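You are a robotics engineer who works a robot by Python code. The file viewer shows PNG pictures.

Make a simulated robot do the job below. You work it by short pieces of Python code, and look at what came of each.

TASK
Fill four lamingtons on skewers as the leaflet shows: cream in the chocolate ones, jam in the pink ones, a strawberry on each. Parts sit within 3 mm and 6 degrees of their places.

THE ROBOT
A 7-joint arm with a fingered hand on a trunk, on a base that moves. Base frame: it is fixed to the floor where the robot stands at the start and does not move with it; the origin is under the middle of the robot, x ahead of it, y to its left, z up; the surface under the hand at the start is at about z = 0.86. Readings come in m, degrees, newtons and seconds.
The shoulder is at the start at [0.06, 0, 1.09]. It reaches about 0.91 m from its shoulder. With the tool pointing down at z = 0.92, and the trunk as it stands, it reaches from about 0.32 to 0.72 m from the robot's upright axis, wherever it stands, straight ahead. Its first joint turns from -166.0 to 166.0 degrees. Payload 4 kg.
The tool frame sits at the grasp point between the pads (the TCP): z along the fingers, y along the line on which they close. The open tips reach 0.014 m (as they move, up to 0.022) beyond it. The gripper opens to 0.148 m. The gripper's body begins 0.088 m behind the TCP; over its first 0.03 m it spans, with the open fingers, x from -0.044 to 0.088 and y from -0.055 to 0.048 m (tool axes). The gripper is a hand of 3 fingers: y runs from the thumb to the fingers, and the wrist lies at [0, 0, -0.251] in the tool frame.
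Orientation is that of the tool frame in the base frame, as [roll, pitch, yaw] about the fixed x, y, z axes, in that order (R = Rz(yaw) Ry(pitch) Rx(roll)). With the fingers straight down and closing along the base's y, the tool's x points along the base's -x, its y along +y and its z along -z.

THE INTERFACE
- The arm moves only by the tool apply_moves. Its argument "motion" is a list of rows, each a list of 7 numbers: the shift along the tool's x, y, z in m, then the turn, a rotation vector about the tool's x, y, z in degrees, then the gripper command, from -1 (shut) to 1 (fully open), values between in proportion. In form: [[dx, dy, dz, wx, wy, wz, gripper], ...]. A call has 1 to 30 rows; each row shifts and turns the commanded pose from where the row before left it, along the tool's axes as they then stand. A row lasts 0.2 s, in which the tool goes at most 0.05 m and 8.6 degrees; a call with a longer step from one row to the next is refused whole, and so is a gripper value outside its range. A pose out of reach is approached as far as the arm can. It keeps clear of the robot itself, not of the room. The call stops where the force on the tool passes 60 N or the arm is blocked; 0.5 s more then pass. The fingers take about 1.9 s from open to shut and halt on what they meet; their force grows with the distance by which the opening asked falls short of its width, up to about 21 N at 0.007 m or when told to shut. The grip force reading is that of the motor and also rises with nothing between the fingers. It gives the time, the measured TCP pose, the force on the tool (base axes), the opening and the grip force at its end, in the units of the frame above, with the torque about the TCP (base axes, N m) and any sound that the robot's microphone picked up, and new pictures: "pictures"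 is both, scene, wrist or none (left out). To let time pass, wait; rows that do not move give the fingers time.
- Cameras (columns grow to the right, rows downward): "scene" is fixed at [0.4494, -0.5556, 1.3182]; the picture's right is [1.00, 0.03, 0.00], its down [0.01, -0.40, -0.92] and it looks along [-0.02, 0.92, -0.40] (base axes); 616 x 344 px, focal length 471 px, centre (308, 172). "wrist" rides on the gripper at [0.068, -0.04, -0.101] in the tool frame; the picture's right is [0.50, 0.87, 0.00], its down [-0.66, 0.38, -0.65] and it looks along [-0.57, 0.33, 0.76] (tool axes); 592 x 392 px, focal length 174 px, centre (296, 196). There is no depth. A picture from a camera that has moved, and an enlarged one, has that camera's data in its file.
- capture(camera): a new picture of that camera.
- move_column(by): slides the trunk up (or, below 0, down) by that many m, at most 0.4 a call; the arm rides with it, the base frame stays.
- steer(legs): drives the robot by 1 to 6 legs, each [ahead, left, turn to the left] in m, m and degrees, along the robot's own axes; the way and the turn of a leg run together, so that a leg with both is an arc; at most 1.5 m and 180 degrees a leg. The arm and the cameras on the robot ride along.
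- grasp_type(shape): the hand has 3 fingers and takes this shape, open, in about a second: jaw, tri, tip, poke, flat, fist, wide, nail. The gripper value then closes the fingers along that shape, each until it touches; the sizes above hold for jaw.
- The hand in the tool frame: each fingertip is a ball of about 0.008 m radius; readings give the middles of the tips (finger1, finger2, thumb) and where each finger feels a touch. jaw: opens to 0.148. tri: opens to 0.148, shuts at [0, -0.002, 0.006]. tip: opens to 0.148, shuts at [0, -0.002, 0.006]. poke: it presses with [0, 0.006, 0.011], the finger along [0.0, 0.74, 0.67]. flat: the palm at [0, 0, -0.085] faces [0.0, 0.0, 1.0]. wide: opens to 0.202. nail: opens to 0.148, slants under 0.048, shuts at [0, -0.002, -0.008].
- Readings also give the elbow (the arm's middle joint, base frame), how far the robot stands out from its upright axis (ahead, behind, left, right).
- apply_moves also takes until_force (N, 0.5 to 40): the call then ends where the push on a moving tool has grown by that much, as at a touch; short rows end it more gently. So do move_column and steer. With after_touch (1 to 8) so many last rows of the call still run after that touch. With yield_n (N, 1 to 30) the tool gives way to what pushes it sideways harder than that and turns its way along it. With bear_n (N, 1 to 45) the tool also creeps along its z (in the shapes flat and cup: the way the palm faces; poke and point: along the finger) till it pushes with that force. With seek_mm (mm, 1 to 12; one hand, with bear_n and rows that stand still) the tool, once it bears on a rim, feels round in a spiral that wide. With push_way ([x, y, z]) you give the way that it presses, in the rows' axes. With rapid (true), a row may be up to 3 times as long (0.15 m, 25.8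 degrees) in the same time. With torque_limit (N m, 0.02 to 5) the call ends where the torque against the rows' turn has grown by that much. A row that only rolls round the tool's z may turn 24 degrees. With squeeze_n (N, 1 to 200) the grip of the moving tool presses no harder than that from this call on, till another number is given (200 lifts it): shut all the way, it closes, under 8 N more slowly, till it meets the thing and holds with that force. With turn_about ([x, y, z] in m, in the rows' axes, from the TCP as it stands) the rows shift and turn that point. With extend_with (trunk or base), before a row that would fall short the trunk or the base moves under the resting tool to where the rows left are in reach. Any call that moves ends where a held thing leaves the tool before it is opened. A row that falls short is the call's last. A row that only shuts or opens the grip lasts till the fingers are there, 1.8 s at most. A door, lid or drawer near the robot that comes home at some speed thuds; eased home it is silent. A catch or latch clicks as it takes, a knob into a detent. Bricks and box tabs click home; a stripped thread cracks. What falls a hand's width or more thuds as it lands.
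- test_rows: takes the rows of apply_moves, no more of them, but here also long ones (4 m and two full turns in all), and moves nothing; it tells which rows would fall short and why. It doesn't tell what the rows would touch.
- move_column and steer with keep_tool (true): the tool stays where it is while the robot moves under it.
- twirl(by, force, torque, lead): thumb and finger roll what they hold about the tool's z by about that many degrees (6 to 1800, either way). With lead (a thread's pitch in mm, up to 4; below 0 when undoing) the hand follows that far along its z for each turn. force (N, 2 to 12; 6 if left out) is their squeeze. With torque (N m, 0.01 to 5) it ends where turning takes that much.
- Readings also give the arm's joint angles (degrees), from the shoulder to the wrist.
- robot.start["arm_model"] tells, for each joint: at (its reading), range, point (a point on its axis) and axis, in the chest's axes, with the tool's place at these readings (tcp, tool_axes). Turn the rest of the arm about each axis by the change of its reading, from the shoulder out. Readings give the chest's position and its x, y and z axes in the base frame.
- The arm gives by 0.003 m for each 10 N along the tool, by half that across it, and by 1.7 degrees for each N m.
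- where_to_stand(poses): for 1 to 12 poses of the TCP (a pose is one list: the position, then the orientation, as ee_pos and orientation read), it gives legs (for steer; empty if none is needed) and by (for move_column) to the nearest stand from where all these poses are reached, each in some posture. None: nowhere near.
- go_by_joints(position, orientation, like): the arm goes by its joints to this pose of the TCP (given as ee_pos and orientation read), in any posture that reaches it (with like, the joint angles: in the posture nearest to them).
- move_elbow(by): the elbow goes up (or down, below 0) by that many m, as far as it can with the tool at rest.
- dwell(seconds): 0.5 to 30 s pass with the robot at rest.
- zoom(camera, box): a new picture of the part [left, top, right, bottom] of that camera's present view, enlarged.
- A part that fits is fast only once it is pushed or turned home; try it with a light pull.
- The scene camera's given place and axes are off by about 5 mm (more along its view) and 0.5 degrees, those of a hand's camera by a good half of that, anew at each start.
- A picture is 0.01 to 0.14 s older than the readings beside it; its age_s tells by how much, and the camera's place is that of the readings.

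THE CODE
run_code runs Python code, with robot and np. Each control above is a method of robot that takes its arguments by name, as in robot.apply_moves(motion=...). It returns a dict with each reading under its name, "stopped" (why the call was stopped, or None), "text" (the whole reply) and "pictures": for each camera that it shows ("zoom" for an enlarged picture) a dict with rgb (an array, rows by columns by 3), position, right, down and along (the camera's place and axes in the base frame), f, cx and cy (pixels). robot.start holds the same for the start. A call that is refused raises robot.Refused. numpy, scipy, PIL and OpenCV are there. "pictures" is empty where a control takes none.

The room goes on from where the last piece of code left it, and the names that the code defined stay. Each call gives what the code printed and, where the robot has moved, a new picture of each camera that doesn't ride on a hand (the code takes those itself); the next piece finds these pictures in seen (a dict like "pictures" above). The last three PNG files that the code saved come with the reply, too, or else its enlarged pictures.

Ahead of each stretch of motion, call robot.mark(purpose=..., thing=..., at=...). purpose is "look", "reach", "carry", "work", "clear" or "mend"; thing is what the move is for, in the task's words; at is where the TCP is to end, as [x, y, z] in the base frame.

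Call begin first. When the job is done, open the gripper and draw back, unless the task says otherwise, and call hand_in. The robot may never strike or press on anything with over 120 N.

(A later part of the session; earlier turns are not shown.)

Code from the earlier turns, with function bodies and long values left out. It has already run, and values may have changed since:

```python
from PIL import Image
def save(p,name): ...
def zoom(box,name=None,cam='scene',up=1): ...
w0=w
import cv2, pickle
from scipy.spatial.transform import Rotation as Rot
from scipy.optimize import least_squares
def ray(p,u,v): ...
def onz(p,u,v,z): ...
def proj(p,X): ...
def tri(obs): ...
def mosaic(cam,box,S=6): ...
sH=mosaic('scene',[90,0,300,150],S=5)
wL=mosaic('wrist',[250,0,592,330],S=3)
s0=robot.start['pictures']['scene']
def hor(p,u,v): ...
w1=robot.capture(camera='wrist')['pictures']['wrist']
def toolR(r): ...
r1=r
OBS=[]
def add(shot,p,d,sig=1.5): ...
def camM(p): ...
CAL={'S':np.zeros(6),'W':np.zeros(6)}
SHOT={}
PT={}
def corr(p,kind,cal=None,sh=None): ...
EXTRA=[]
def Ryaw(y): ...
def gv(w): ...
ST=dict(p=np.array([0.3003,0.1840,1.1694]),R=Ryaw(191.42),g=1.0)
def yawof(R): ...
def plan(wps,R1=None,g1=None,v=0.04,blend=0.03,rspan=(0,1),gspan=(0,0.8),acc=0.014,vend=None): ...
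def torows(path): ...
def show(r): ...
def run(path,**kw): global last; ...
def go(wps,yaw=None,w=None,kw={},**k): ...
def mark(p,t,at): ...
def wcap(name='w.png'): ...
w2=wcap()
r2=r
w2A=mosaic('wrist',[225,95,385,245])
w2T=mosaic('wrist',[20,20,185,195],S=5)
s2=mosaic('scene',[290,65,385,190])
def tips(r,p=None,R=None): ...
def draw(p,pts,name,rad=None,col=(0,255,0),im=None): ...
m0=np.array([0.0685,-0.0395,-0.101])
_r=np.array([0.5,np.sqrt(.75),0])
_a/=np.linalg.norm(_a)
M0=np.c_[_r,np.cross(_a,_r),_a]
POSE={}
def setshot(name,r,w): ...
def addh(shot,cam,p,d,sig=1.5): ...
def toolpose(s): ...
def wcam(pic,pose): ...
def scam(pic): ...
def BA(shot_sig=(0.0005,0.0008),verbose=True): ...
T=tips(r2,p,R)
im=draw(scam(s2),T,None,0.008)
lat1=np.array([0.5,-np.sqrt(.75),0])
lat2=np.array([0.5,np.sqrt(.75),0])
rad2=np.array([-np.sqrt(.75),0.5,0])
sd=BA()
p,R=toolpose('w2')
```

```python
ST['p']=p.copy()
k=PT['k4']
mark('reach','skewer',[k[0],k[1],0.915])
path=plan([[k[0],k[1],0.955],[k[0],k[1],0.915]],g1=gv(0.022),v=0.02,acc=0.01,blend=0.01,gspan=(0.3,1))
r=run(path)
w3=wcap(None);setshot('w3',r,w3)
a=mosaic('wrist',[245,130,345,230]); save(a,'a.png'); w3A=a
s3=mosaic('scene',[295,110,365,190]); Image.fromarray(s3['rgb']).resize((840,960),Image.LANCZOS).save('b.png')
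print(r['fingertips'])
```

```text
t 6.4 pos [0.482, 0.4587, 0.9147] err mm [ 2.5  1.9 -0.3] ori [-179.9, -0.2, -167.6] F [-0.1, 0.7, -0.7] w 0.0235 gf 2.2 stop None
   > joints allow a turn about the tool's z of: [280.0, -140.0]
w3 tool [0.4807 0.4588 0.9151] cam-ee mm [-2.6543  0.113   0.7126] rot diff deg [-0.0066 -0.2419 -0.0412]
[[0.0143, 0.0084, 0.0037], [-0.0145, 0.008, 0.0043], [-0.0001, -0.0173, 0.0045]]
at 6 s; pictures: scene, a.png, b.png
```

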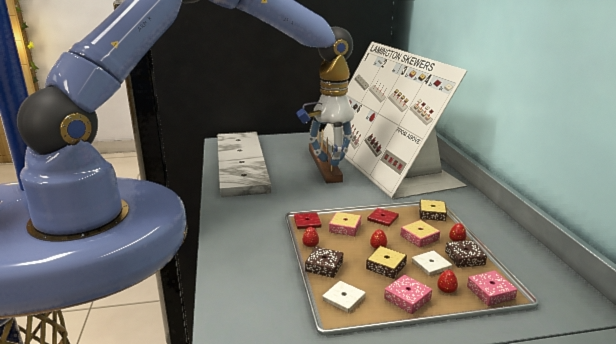

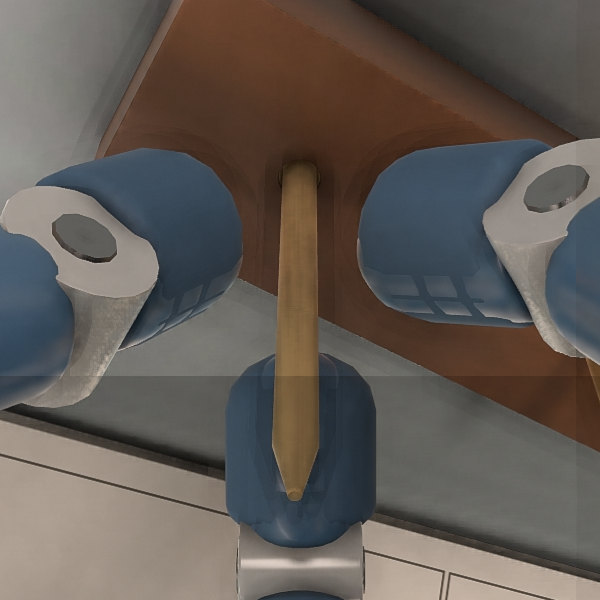

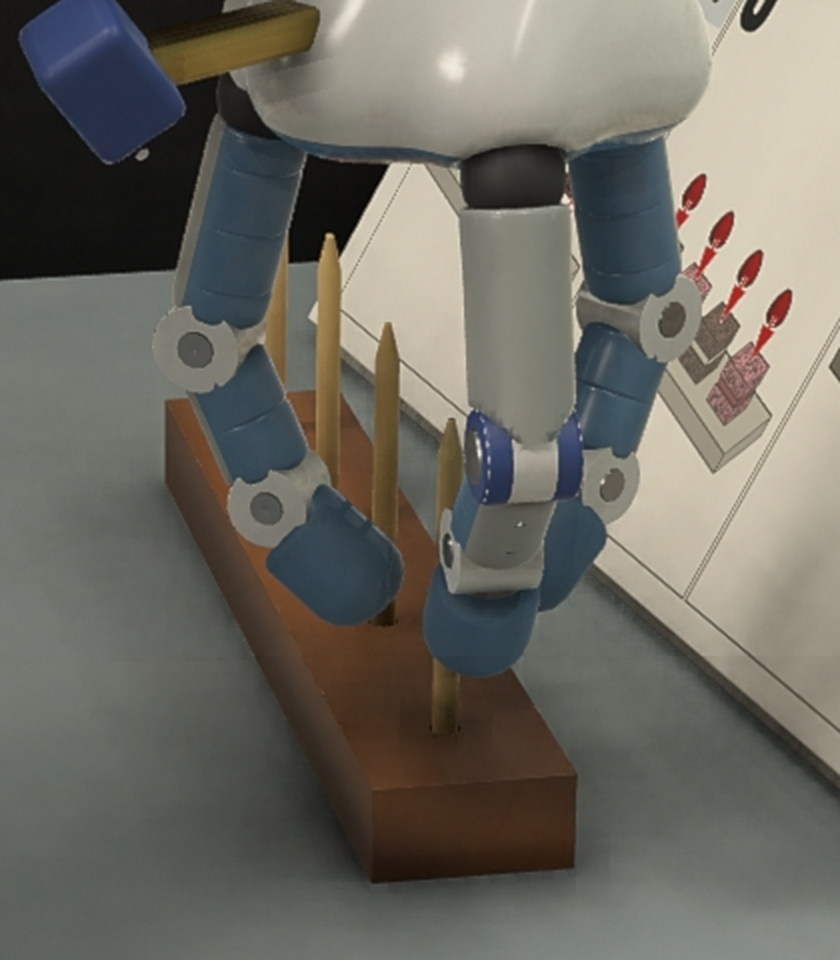

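```python
addh('w3','S',s3,{'@d22':(133-.25,254-.25),'@-d22':(306-.25,241.5-.25),'@m22':(97.5-.25,175-.25),'@-m22':(336-.25,159.5-.25)},1.2)
addh('w3','W',w3A,{'@d22':(557,187)},2.5);add('w3',w3A,{'k4':(294,494)},2)
def grip(w,n=1,**kw): return run([(ST['p'],ST['R'],gv(w))]*n,**kw)
r=grip(0.0,n=2); print(r['fingertips'])
a=mosaic('wrist',[245,130,345,230]); save(a,'a.png')
s=mosaic('scene',[295,110,365,190]); Image.fromarray(s['rgb']).resize((840,960),Image.LANCZOS).save('b.png')
w=wcap(None);print(w['position']-ST['R']@m0)
```

```text
t 8.2 pos [0.4819, 0.4561, 0.9142] err mm [ 2.4 -0.7 -0.8] ori [-179.8, -0.3, -167.6] F [0.5, -5.8, 0.2] w 0.001 gf 20.7 stop None
   > mean force: [0.15, -0.72, 0.31]
   > joints allow a turn about the tool's z of: [280.0, -140.0]
[[0.0053, -0.0003, 0.0035], [-0.0058, -0.0005, 0.0041], [0.0004, -0.0032, 0.0026]]
[0.4816 0.4559 0.9151]
at 8 s; pictures: scene, a.png, b.png
```

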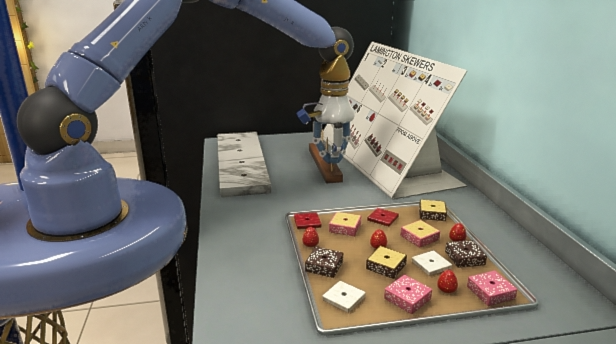

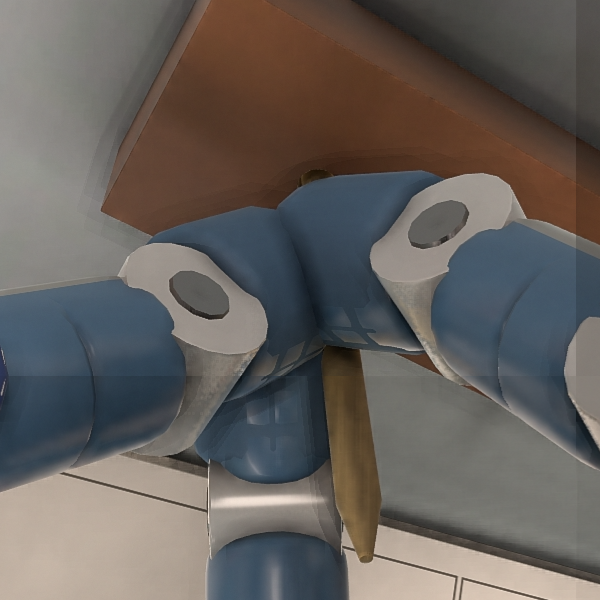

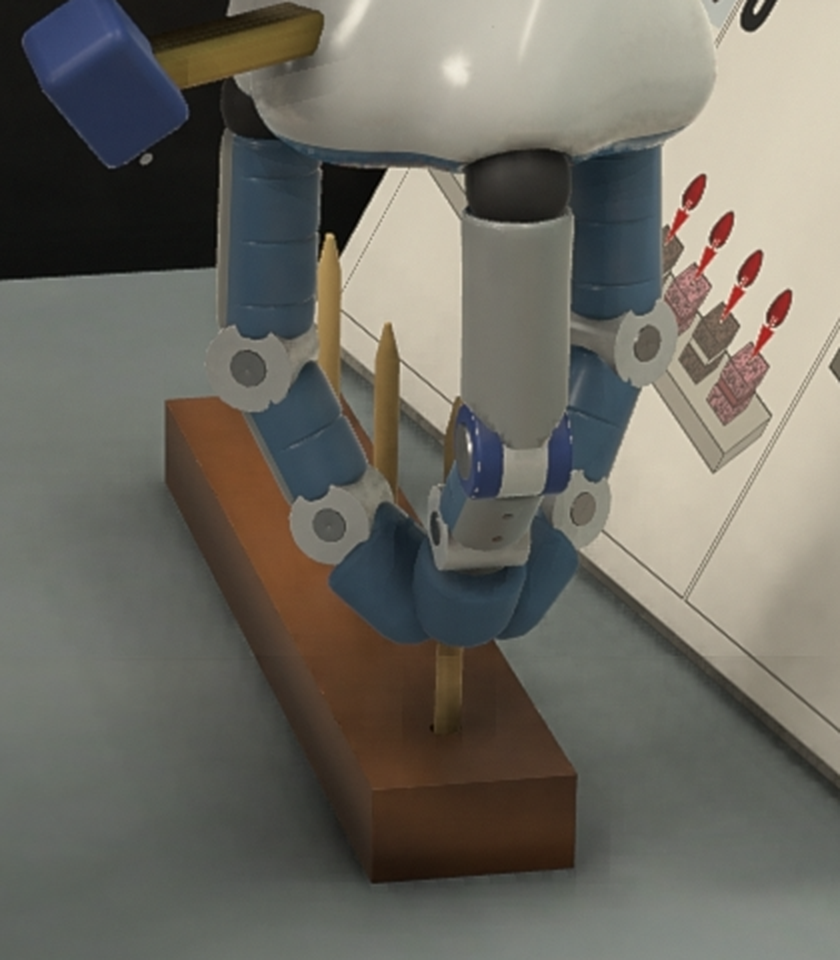

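```python
print(r['text'])
sd=BA()
L1,L2,L4=PT['L1'],PT['L2'],PT['L4'];Ln=np.cross(L2-L1,L4-L1);Ln/=np.linalg.norm(Ln);Ln*=np.sign(Ln[2]);print(L1,L2,L4,Ln)
T=ST['p']+np.array([[0.071,0.041,0.006],[-0.071,0.041,0.006],[0,-0.082,0.006]])@ST['R'].T
print(T,(T-L1)@Ln)
print(toolpose('w3')[0],PT['k4'],SHOT['w3'],SHOT['w2'])
```

```text
clock: 8.2
ee_pos: [0.4819, 0.4561, 0.9142]
orientation: [-179.8, -0.3, -167.6]
ft_force: [0.5, -5.8, 0.2]
mean force: [0.15, -0.72, 0.31]
ft_torque: [-0.04, 0.01, 0.01]
grip_width: 0.001
gripper_force: 20.7
shape: jaw
fingertips: [[0.0053, -0.0003, 0.0035], [-0.0058, -0.0005, 0.0041], [0.0004, -0.0032, 0.0026]]
joint angles: [-42.9, 45.5, -30.9, 82.4, 25.1, 59.2, -84.3]
elbow: [0.2057, 0.3506, 1.3042]
joints allow a turn about the tool's z of: [280.0, -140.0]
trunk travel left (down, up): [-0.525, 0.065]
robot x, y, heading: [-0.0163, 0.1369, 11.3]
stands out: [0.606, 0.304, 0.335, 0.291]
chest position: [-0.019, 0.1378, 1.0915]
chest axes: [[0.9804, 0.197, 0.0], [-0.197, 0.9804, 0.0003], [0.0001, -0.0003, 1.0]]
rms 0.5996212007733887 S [-0.0014  0.003   0.0048  0.004   0.0022  0.0011] W [ 0.0006  0.0015  0.0026 -0.0002 -0.0021  0.0003] sdW [0.0003 0.0007 0.0009 0.0012 0.0014 0.0016]
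[0.605  0.3602 0.8712] [0.5693 0.4539 0.8708] [0.5217 0.7588 0.9839] [-0.8157 -0.3087  0.4892]
[[0.4014 0.4817 0.909 ]
 [0.5402 0.512  0.909 ]
 [0.497  0.3767 0.909 ]] [0.147  0.0245 0.1015]
[0.4806 0.4587 0.9152] [0.4796 0.4569 0.944 ] [-0.0001 -0.      0.0001  0.     -0.      0.    ] [ 0.      0.0002 -0.0001  0.0001  0.0001 -0.0001]
at 8 s; pictures: none, as the robot has not moved
```

```python
mark('mend','skewer',ST['p'])
r=robot.grasp_type(shape='tri');ST['g']=1.0;show(r);print(r['fingertips'])
r=grip(0.014,n=1); print(r['fingertips'])
def look(wbox=[245,130,345,230],sbox=[295,110,365,190]):
    a=mosaic('wrist',wbox); save(a,'a.png')
    s=mosaic('scene',sbox); Image.fromarray(s['rgb']).resize((s['rgb'].shape[1]*2,s['rgb'].shape[0]*2),Image.LANCZOS).save('b.png')
    return a,s
a,s=look();print(a['position']-ST['R']@m0)
```

```text
t 9.1 pos [0.4802, 0.4591, 0.9147] err mm [ 0.7  2.3 -0.3] ori [-179.9, -0.2, -167.5] F [-1.2, -0.1, 0.0] w 0.1382 gf 0.2 stop None
[[0.0645, 0.0366, 0.0085], [-0.0637, 0.036, 0.0083], [0.0005, -0.0775, 0.008]]
t 12.4 pos [0.4803, 0.4588, 0.9147] err mm [ 0.8  2.  -0.3] ori [-179.9, -0.2, -167.6] F [0.4, -0.5, 0.0] w 0.0144 gf 0.0 stop None
   > mean force: [-0.05, -0.06, -0.12]
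   > joints allow a turn about the tool's z of: [280.0, -140.0]
[[0.011, 0.0065, 0.0055], [-0.0106, 0.0059, 0.0054], [0.0006, -0.0152, 0.0059]]
[0.4809 0.4591 0.9152]
at 12 s; pictures: scene, a.png, b.png
```

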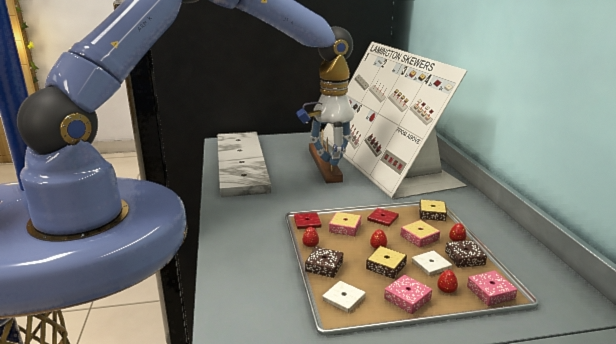

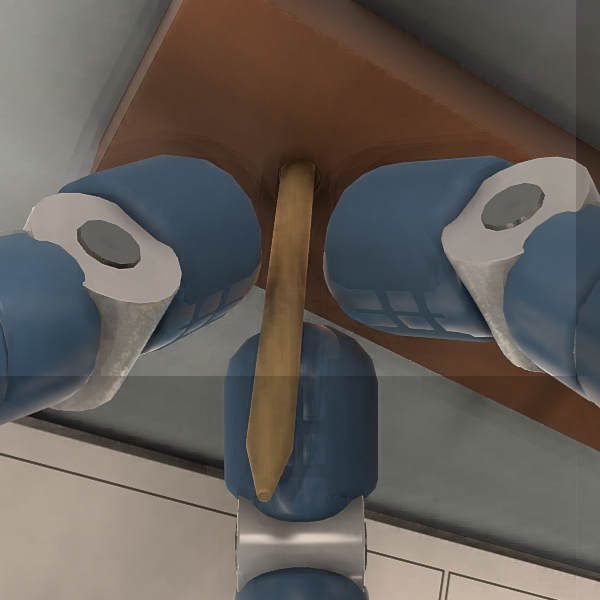

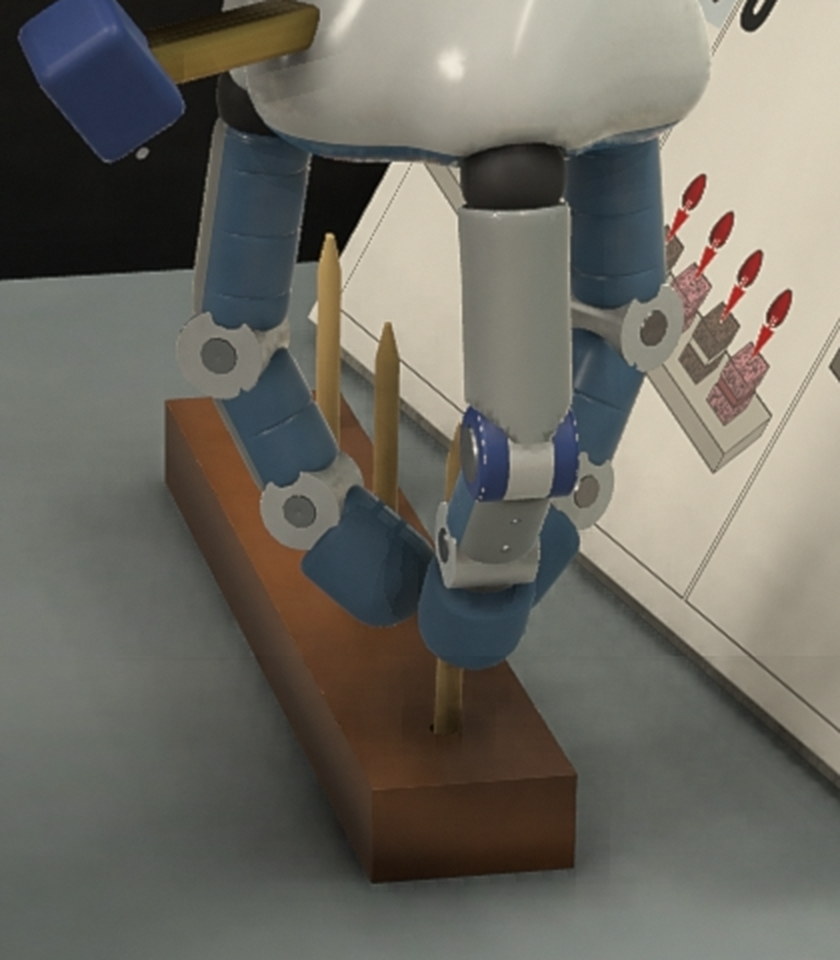

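```python
mark('reach','skewer',ST['p'])
r=grip(0.003,n=2); print(r['fingertips'])
a,s=look();print(a['position']-ST['R']@m0)
```

```text
t 13.9 pos [0.4803, 0.4587, 0.9147] err mm [ 0.8  1.9 -0.3] ori [-179.9, -0.2, -167.6] F [-1.1, -0.3, 0.0] w 0.0053 gf 6.6 stop None
   > mean force: [-0.14, 0.14, -0.08]
   > touch: [[0.002, 0.0013, 0.0053], [-0.0019, 0.002, 0.0045], [-0.0005, -0.0018, 0.005]]
   > joints allow a turn about the tool's z of: [280.0, -140.0]
[[0.0077, 0.0044, 0.0051], [-0.0082, 0.0048, 0.0046], [-0.0005, -0.0076, 0.0044]]
[0.4809 0.459  0.9152]
at 14 s; pictures: scene, a.png, b.png
```

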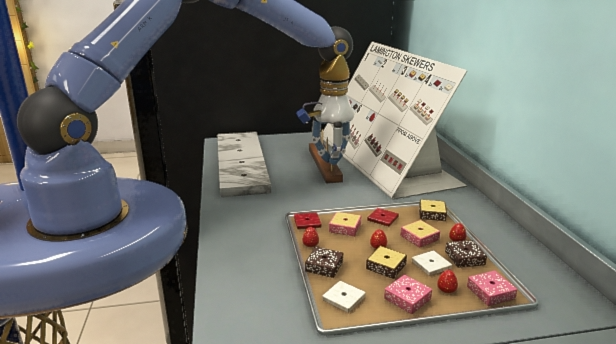

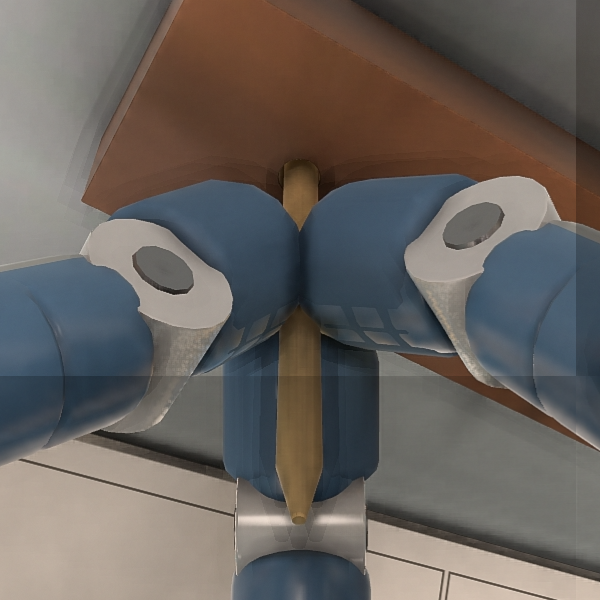

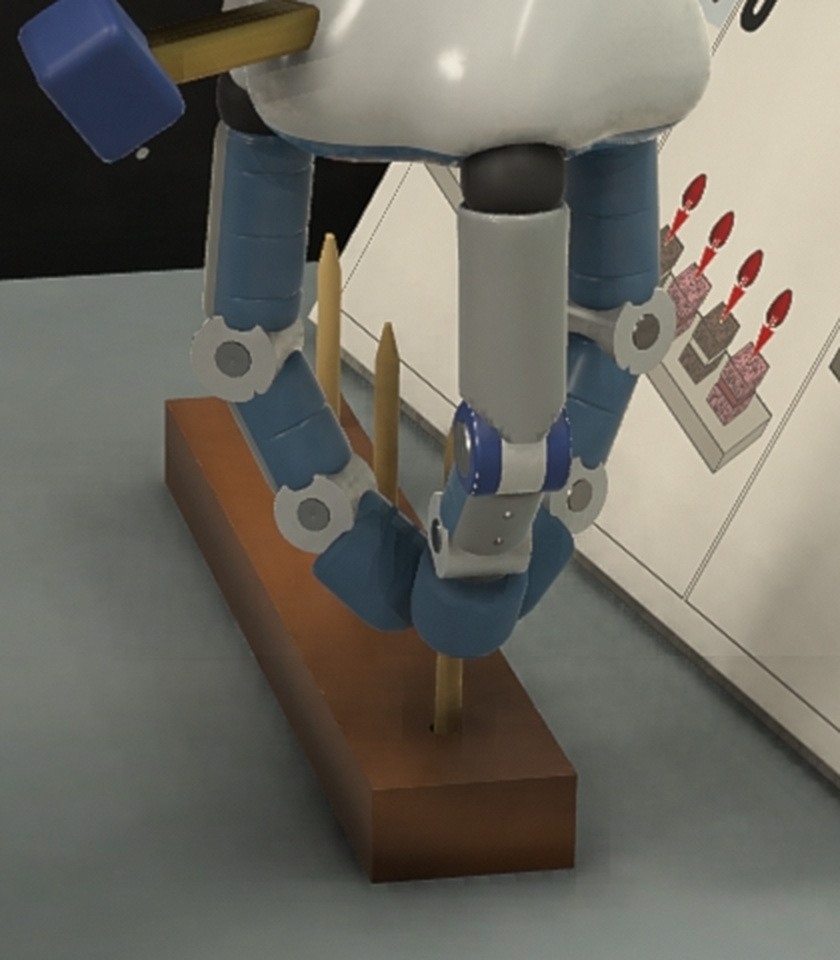

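```python
setshot('w4',r,a)
pose=(toolpose('w3')[0]+[0,0.0001,0],toolpose('w3')[1])
c=wcam(a,pose);tip=onz(c,299.5,518.5,0.944);print(tip,tip-PT['k4'])
print(onz(c,299,176,0.8805), PT['rk1'],onz(c,81,202,PT['rk1'][2]))
g=pose[0]+pose[1]@np.array([0,0.0005,0.005]);print(g,(tip-g)/np.linalg.norm(tip-g))
```

```text
w4 tool [0.4805 0.4589 0.9149] cam-ee mm [0.3575 0.3097 0.365 ] rot diff deg [ 0.1472 -0.2049  0.0785]
[0.4817 0.4596 0.944 ] [0.0021 0.0027 0.    ]
[0.4795 0.4568 0.8805] [0.5046 0.4364 0.8794] [0.5049 0.4362 0.8794]
[0.4804 0.4593 0.9102] [0.0382 0.0082 0.9992]
at 14 s; pictures: none, as the robot has not moved
```

```python
ST['p']=np.array([0.4805,0.4585,0.9150])
h=PT['h1'];mark('carry','skewer',[h[0],h[1],0.916])
p0=ST['p']+[-0.0012,-0.0018,0]
run([(p0,ST['R'],ST['g'])]+[(p0+[0,0,z],ST['R'],ST['g']) for z in(0.003,0.010,0.020)]+(lambda: (ST.update(_p=ST['p'].copy(),p=p0+[0,0,0.02]),plan([p0+[0,0,0.06],[h[0],h[1],0.975],[h[0],h[1],0.948]],blend=[0.025,0.03]),ST.update(p=ST['_p']))[1])())
r=last;print(r['fingertips'],r['joint angles'])
a,s=look([245,110,345,230],[205,80,265,160]);setshot('w5',r,a);w5=wcap()
```

```text
t 17.8 pos [0.2286, 0.6576, 0.9479] err mm [ 0.4 -0.4 -0.1] ori [-179.9, -0.2, -167.6] F [-0.9, 0.4, 0.1] w 0.0045 gf 5.2 stop None
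   > touch: [[0.0026, 0.001, 0.0054], [-0.0028, 0.0012, 0.0053], [-0.0007, -0.0023, 0.005]]
   > joints allow a turn about the tool's z of: [240.0, -170.0]
[[0.0077, 0.0044, 0.0051], [-0.0082, 0.0048, 0.0046], [-0.0005, -0.0076, 0.0044]] [-75.8, 42.5, -28.3, 79.9, 21.1, 63.0, -46.9]
w5 tool [0.2283 0.6577 0.9479] cam-ee mm [-0.6283  0.1153 -0.0815] rot diff deg [ 0.1354 -0.1243  0.11  ]
at 18 s; pictures: scene, a.png, b.png, w.png
```

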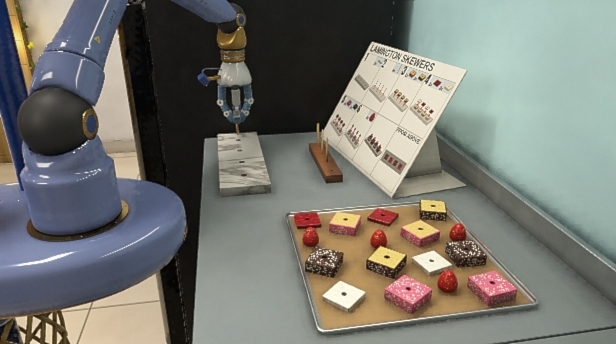

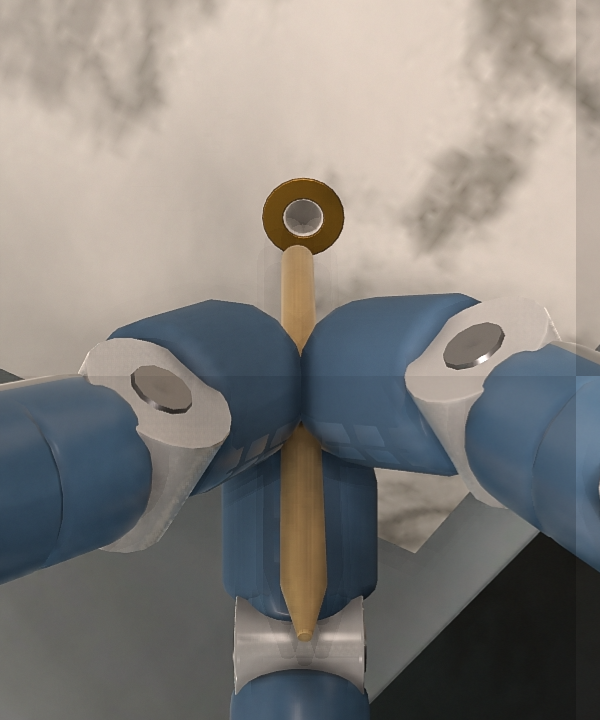

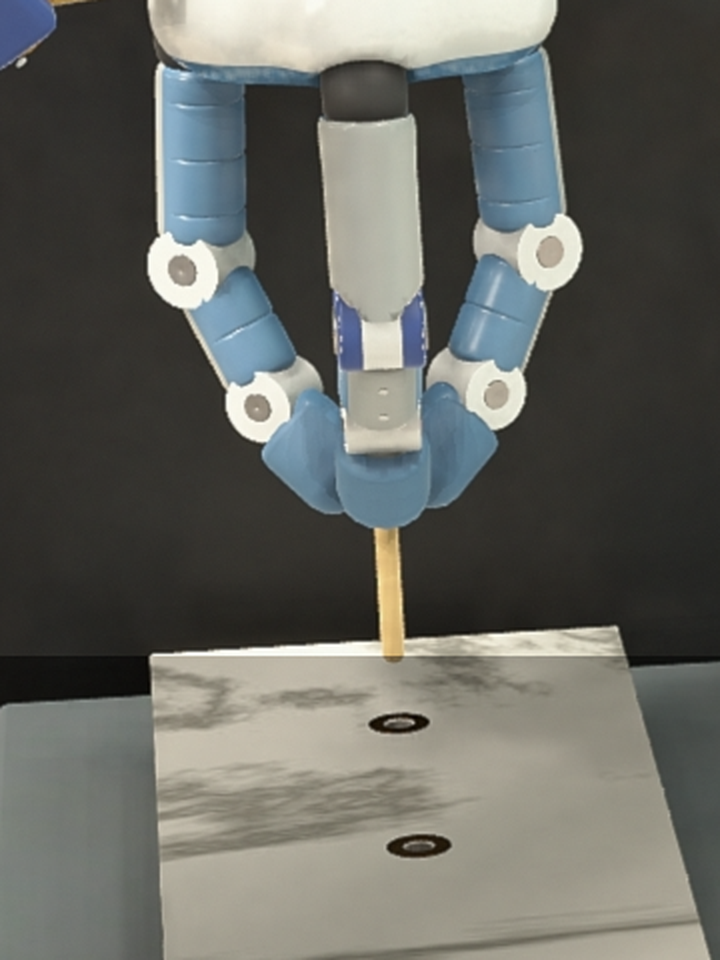

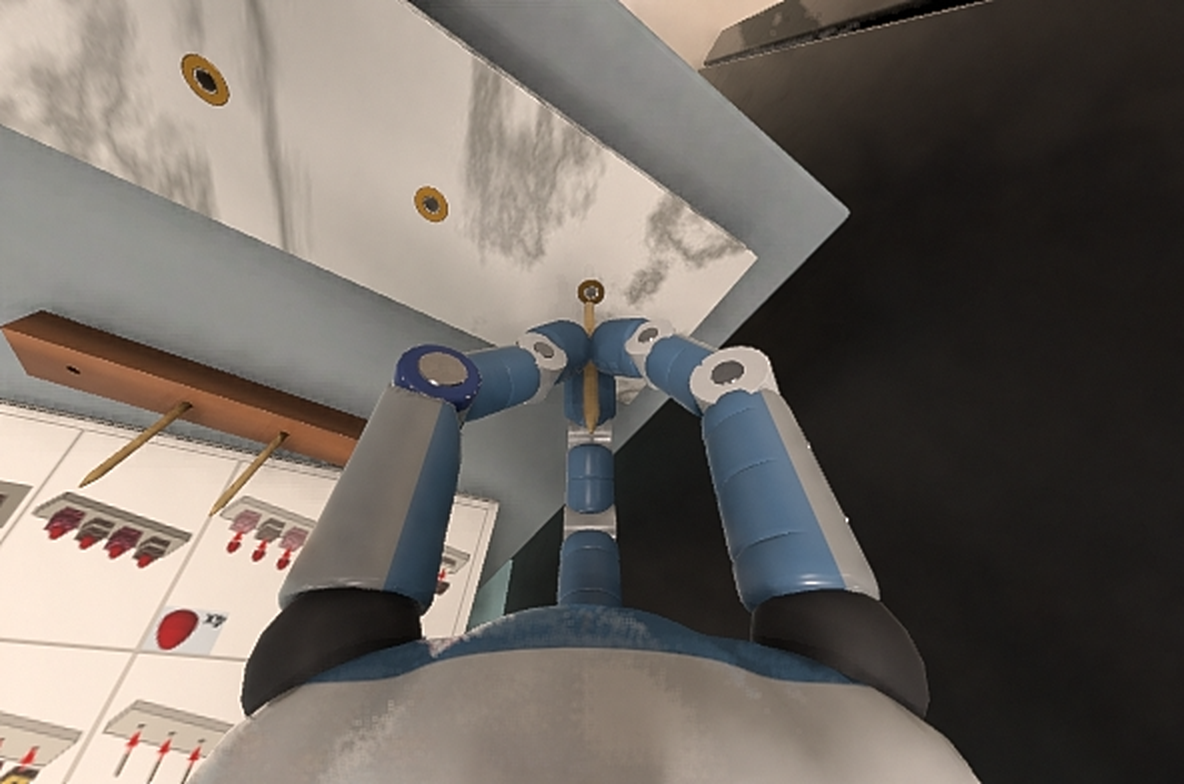

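```python
w5A,s5=a,s
def wzoom(X,pose,half=30):
    c=wcam(w0,pose);u,v=proj(c,X);u=float(np.clip(u,49.5,592-49.5));v=float(np.clip(v,33,392-33))
    return robot.zoom(camera='wrist',box=[u-592/12,v-392/12,u+592/12,v+392/12])['pictures']['zoom']
def rect(c,X,half=0.012,res=0.0001):
    """picture resampled on the horizontal plane through X; rows=-y, cols=+x"""
    n=int(2*half/res);g=(np.arange(n)+.5)*res-half
    P=np.stack([X[0]+g[None,:]+0*g[:,None],X[1]-g[:,None]+0*g[None,:],np.full((n,n),X[2])],-1)
    uv=proj(c,P)-.5
    return cv2.remap(c['rgb'],uv[...,0].astype(np.float32),uv[...,1].astype(np.float32),cv2.INTER_LINEAR,borderMode=cv2.BORDER_REPLICATE),g
def circfit(c,X,r0,dr=0.0015,search=0.004,sign=1):
    """centre of a circle edge (inside darker if sign=1) on the plane z=X[2]"""
    im,g=rect(c,X,half=r0+dr+search+0.002);G=cv2.GaussianBlur(im.astype(np.float32)[...,2],(0,0),1.2);res=g[1]-g[0]
    th=np.linspace(0,2*np.pi,72,endpoint=False)
    def samp(x,y): return cv2.remap(G,((x-g[0])/res).astype(np.float32),((-y-g[0])/res).astype(np.float32),cv2.INTER_LINEAR)
    best=(-1e9,)
    xs=np.arange(-search,search,0.0002);XX,YY=[q.ravel()[:,None] for q in np.meshgrid(xs,xs)]
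    for rr in np.arange(r0-dr,r0+dr+1e-6,0.00025):
        sc=np.clip(sign*(samp(XX+(rr+3e-4)*np.cos(th),YY+(rr+3e-4)*np.sin(th))-samp(XX+(rr-3e-4)*np.cos(th),YY+(rr-3e-4)*np.sin(th))),-60,60).mean(1)
        i=sc.argmax()
        if sc[i]>best[0]: best=(sc[i],XX[i,0],YY[i,0],rr)
    sc,x,y,rr=best
    rs=np.arange(rr-7e-4,rr+7e-4,2e-5)[:,None];pr=samp(x+rs*np.cos(th),y+rs*np.sin(th));d=sign*np.gradient(pr,axis=0);i=cv2.GaussianBlur(d,(1,11),0).argmax(0);st=d.max(0)
    ok=st>0.5*np.median(st);px=x+rs[i,0]*np.cos(th);py=y+rs[i,0]*np.sin(th)
    f=least_squares(lambda q:(np.hypot(px-q[0],py-q[1])-q[2])[ok],[x,y,rr],loss='cauchy',f_scale=1e-4).x
    return np.array([X[0]+f[0],X[1]+f[1],X[2]]),f[2],sc
def addring(shot,k):
    z=wzoom(PT[k],shot);c=wcam(z,shot);X,rr,sc=circfit(c,PT[k],0.0065,0.001);u,v=proj(c,X)
    print(k,X,'d mm',1000*(X-PT[k]),'r',round(rr,5),'score',round(float(sc)));add(shot,z,{k:(u-.5,v-.5)},1.0);return X
for k in('h1','h2','h3'): addring('w5',k)
add('w5',w5,{'c1':(755/2-.25,252/2-.25),'k3':(82/2-.25,485/2-.25),'k2':(211/2-.25,515/2-.25)},0.8)
addh('w5','S',s5,{'@d3':(258/2-.25,407/2-.25),'@-d3':(497/2-.25,395/2-.25),'@m3':(182/2-.25,270/2-.25),'@-m3':(549/2-.25,251/2-.25)},1.2);addh('w5','W',w5A,{'@d3':(474,345)},2.5)
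sd=BA()
for k in('h1','h2','h3','h4','k3','k2','k1'): print(k,PT[k],sd[k])
cw,cs=wcam(w5A,'w5'),scam(s5)
B,e=tri([(cw,298.5,260),(cs,394/2,657.5/2)]);print('lower end',B,e,'to hole mm',1000*(PT['h1']-B))
p,R=toolpose('w5');print(p,SHOT['w5'],R.T@(B-p))
d=ray(cw,305,636.5);ts=np.linspace(0.05,0.15,2001);Q=cw['position']+ts[:,None]*d
top=Q[np.argmin(np.abs(Q[:,2]-(p[2]+0.029)))];print('top',top,R.T@(top-p),np.linalg.norm(top-B))
```

```text
h1 [0.2287 0.6578 0.8814] d mm [ 0.5867 -0.1251  0.    ] r 0.00696 score 54
h2 [0.2456 0.5799 0.8814] d mm [0.5118 0.3675 0.    ] r 0.00697 score 60
h3 [0.2624 0.5021 0.8814] d mm [0.4459 0.9323 0.    ] r 0.00699 score 60
rms 0.6428879402993151 S [-0.0013  0.0027  0.0034  0.0032  0.0022  0.0014] W [ 0.0008  0.0014  0.002  -0.     -0.0038  0.0002] sdW [0.0003 0.0007 0.0008 0.0012 0.0011 0.0012]
h1 [0.2286 0.6573 0.8813] [0.0005 0.0006 0.0011]
h2 [0.2455 0.579  0.8813] [0.0004 0.0006 0.0011]
h3 [0.2623 0.5008 0.8813] [0.0004 0.0006 0.0011]
h4 [0.2788 0.4223 0.8813] [0.0005 0.0009 0.0011]
k3 [0.469  0.5128 0.9427] [0.0005 0.0006 0.0011]
k2 [0.4578 0.5679 0.9431] [0.0006 0.0008 0.0011]
k1 [0.4463 0.6224 0.9432] [0.0007 0.0016 0.0012]
lower end [0.2285 0.6564 0.8975] [np.float64(0.0002545188546529532), np.float64(0.00025451885465286597)] to hole mm [  0.1002   0.914  -16.2806]
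[0.2282 0.6573 0.9481] [-0.0001 -0.0003  0.0002 -0.0001 -0.0003 -0.0004] [-0.0002 -0.0009  0.0505]
top [0.2285 0.6581 0.977 ] [-0.0005  0.0006 -0.029 ] 0.07950930076206329
at 18 s; pictures: 142_zoom.png, 143_zoom.png, 144_zoom.png
```

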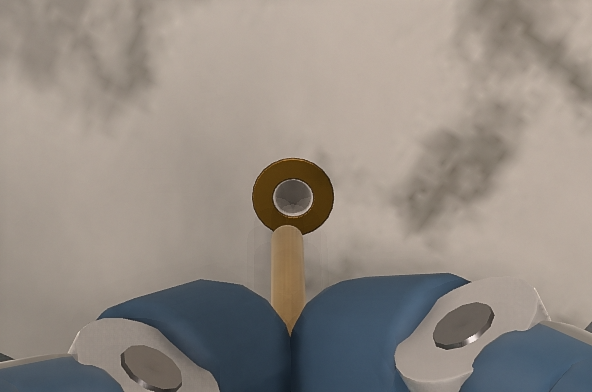

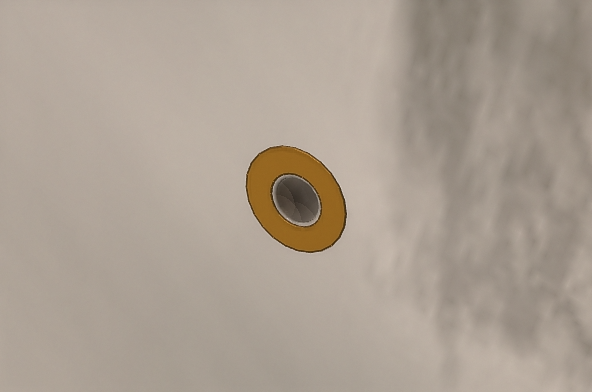

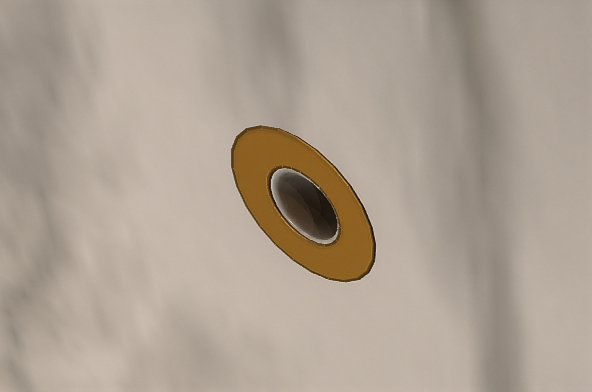

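```python
ST['p']=p.copy();d=PT['h1']-B;q=p+[d[0],d[1],0]
zs=[-0.005,-0.010,-0.013]+list(np.arange(-0.015,-0.0401,-0.002))
mark('carry','skewer',q+[0,0,-0.034])
r=run([(q+[0,0,z],ST['R'],ST['g']) for z in zs],until_force=2.5);print(r['fingertips'])
print('depth',PT['h1'][2]-(r['ee_pos'][2]-0.0505))
a,s=look([245,130,345,240],[205,90,265,160])
```

```text
t 21.4 pos [0.2288, 0.6583, 0.915] err mm [0. 0. 0.] ori [-179.9, -0.2, -167.6] F [-0.2, -0.1, 0.7] w 0.005 gf 5.8 stop stopped in row 16: the force on the tool changed by as much as was asked; the commanded pose now lies on the row's line, as far along as the tool got
   > touch: [[0.0018, 0.0006, 0.0051], [-0.0031, 0.0009, 0.0043], [0.0004, -0.0022, 0.005]]
   > joints allow a turn about the tool's z of: [240.0, -170.0]
   > stopped in row 16: the force on the tool changed by as much as was asked; the commanded pose now lies on the row's line, as far along as the tool got
[[0.0077, 0.0044, 0.0051], [-0.0082, 0.0048, 0.0046], [-0.0005, -0.0076, 0.0044]]
depth 0.016769400724755967
at 21 s; pictures: scene, a.png, b.png
```

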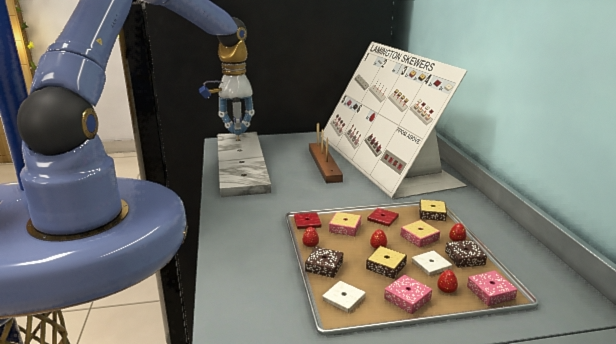

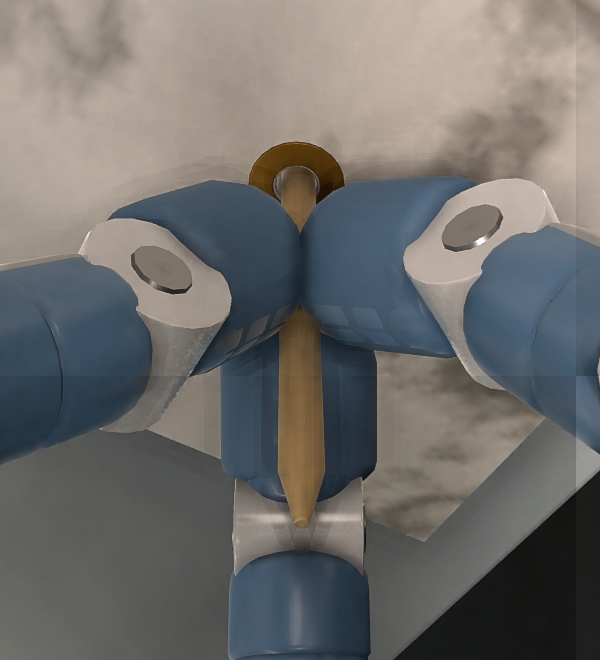

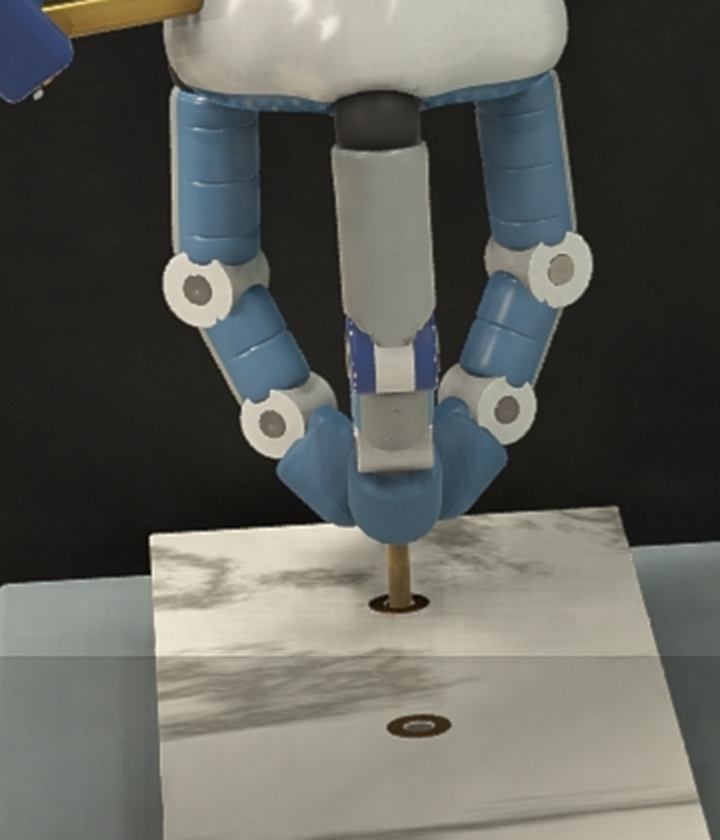

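```python
mark('work','skewer',ST['p']+[0,0,-0.003])
q=ST['p'].copy()
r=run([(q+[0,0,z],ST['R'],ST['g']) for z in(-0.001,-0.002,-0.003,-0.004,-0.004,-0.004)],until_force=8);print(r['fingertips'])
a,s=look([245,130,345,240],[205,90,265,160])
```

```text
t 22.9 pos [0.2288, 0.6588, 0.9141] err mm [0.  0.5 3.1] ori [-180.0, -0.2, -167.6] F [-0.4, 0.1, 5.8] w 0.0052 gf 7.2 stop None
   > mean force: [-0.26, -0.41, 5.32]
   > touch: [[0.0021, 0.0013, 0.0042], [-0.0029, 0.0006, 0.0038], [0.0003, -0.0026, 0.0051]]
   > joints allow a turn about the tool's z of: [240.0, -170.0]
[[0.0071, 0.0035, 0.0032], [-0.008, 0.0041, 0.0037], [-0.0005, -0.0076, 0.0044]]
at 23 s; pictures: scene, a.png, b.png
```

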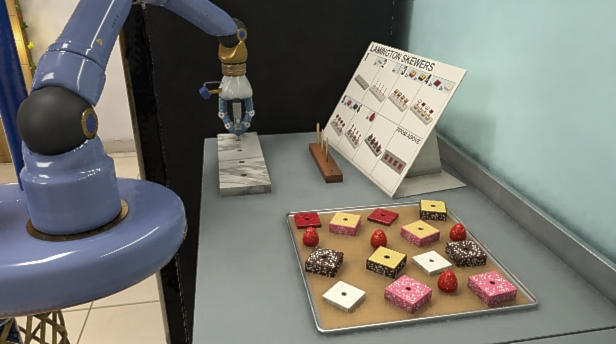

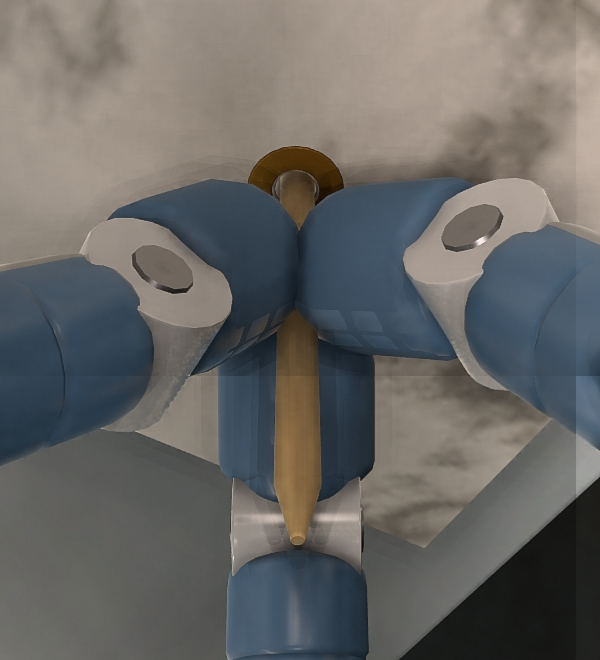

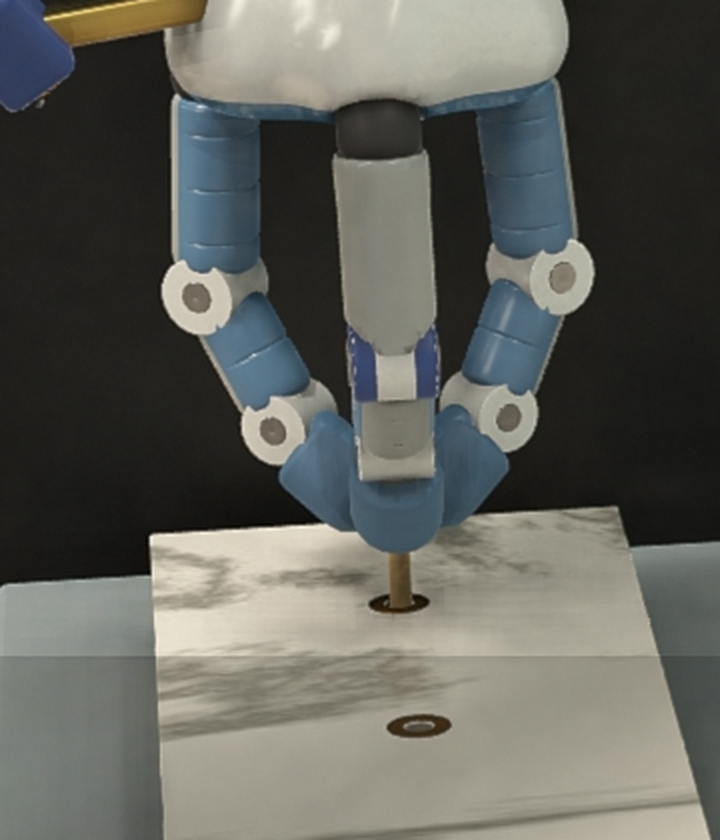

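```python
mark('work','skewer',q+[0,0,0.002])
r=run([(q+[0,0,z],ST['R'],ST['g']) for z in(-0.001,0.001,0.002,0.002,0.002,0.002)]);print(r['fingertips'])
a,s=look([245,130,345,240],[205,90,265,160])
```

```text
t 24.2 pos [0.2287, 0.6584, 0.917] err mm [-0.1  0.1  0. ] ori [-179.9, -0.2, -167.6] F [-0.3, -1.1, 0.3] w 0.0053 gf 7.2 stop None
   > mean force: [0.29, 0.11, 0.19]
   > touch: [[0.0025, 0.0002, 0.0041], [-0.0028, 0.0013, 0.0038], [-0.0001, -0.0031, 0.005]]
   > joints allow a turn about the tool's z of: [240.0, -170.0]
[[0.0071, 0.0035, 0.0032], [-0.008, 0.0041, 0.0037], [-0.0005, -0.0076, 0.0044]]
at 24 s; pictures: scene, a.png, b.png
```

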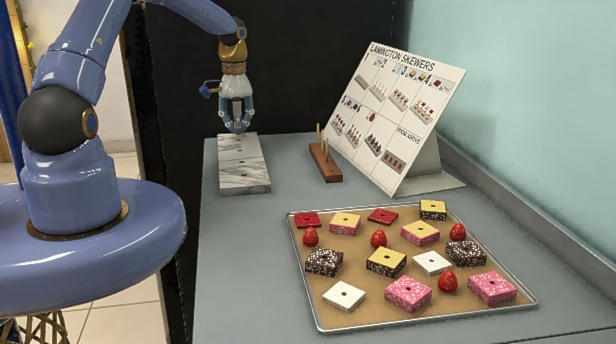

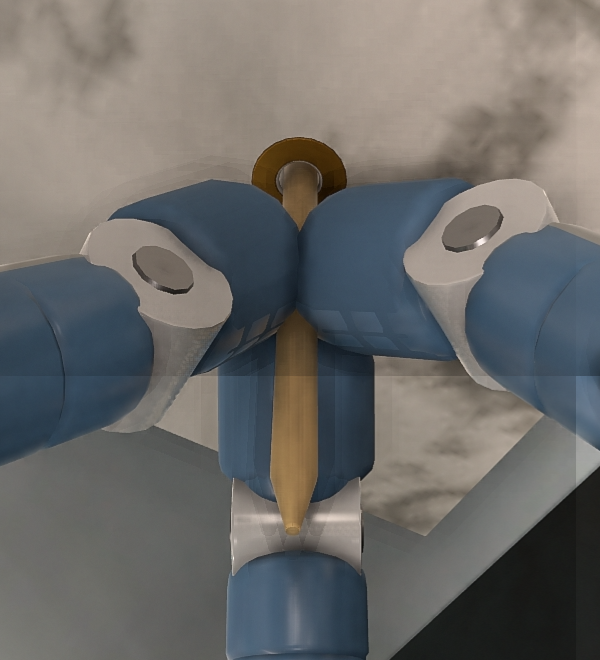

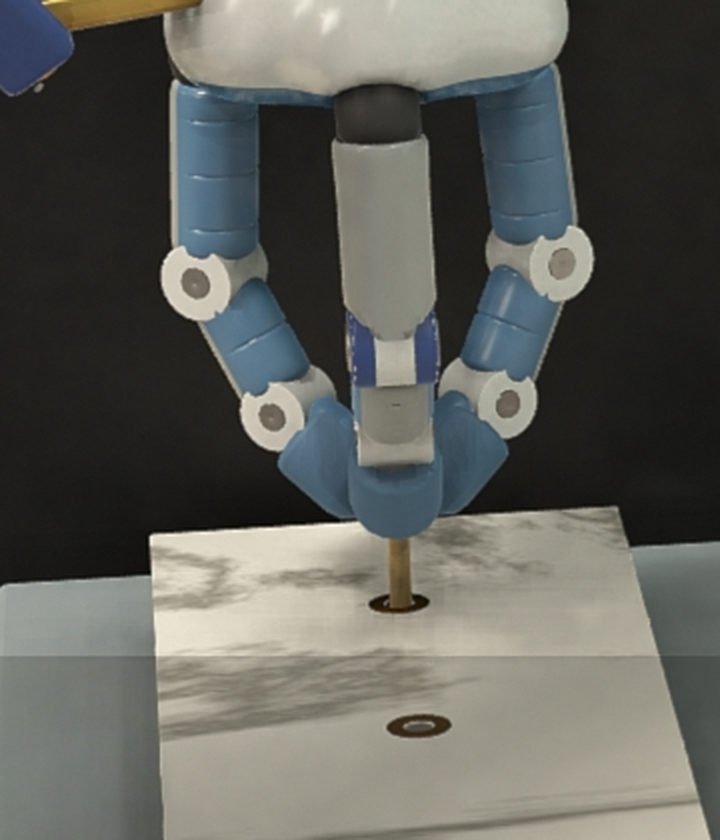

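```python
mark('work','skewer',q+[0,0,-0.002])
r=run([(q+[0,0,0.001],ST['R'],-1.0),(q+[0,0,0.001],ST['R'],-1.0),(q+[0,0,0.001],ST['R'],-1.0)],squeeze_n=14);print(r['fingertips'])
a,s=look([245,130,345,240],[205,90,265,160])
```

```text
t 25.0 pos [0.2297, 0.6584, 0.9157] err mm [ 0.9  0.1 -0.3] ori [-179.9, -0.2, -167.6] F [1.2, 0.3, 0.5] w 0.0053 gf 13.9 stop None
   > mean force: [0.11, -0.18, 0.0]
   > touch: [[0.0023, 0.001, 0.0038], [-0.0029, 0.0012, 0.0039], [0.0008, -0.0022, 0.0053]]
   > joints allow a turn about the tool's z of: [240.0, -170.0]
[[0.0055, 0.0038, 0.0038], [-0.0073, 0.0043, 0.0054], [-0.0003, -0.0078, 0.0052]]
at 25 s; pictures: scene, a.png, b.png
```

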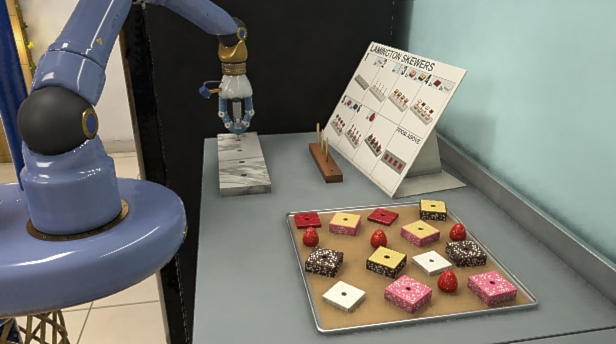

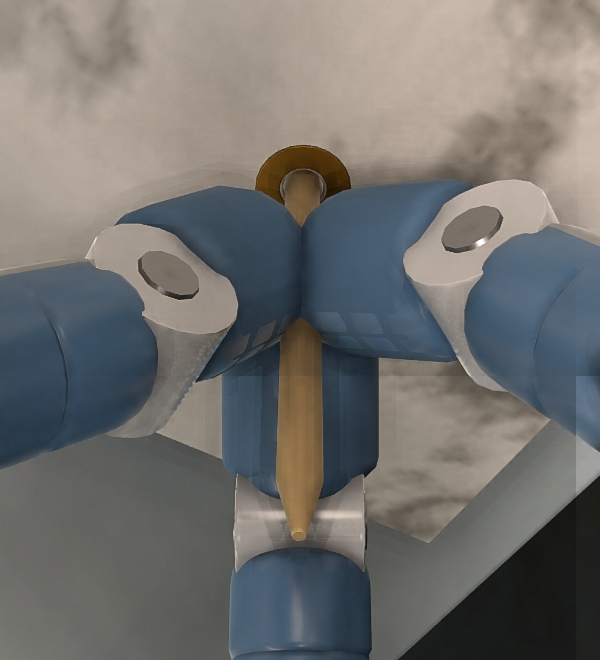

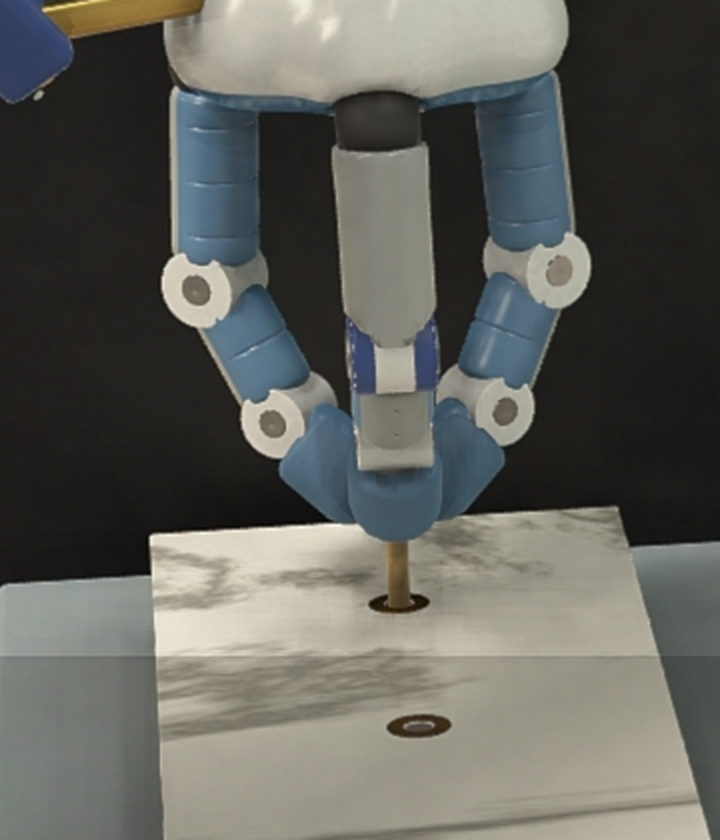

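```python
r=run([(q+[0,0,z],ST['R'],-1.0) for z in(-0.001,-0.0025,-0.004,-0.005,-0.006,-0.007,-0.008,-0.008,-0.008)],until_force=12);print(r['fingertips'])
a,s=look([245,130,345,240],[205,90,265,160])
```

```text
t 27.0 pos [0.2272, 0.6586, 0.9109] err mm [-1.6  0.3  3.9] ori [179.9, 0.0, -167.6] F [0.4, -0.8, 10.1] w 0.0053 gf 13.6 stop None
   > mean force: [-0.47, -0.16, 10.14]
   > touch: [[0.0022, 0.0012, 0.0038], [-0.002, 0.0011, 0.0034], [0.0008, -0.002, 0.0054]]
   > joints allow a turn about the tool's z of: [240.0, -170.0]
[[0.0055, 0.0038, 0.0038], [-0.0062, 0.0038, 0.0036], [-0.0003, -0.0078, 0.0052]]
at 27 s; pictures: scene, a.png, b.png
```

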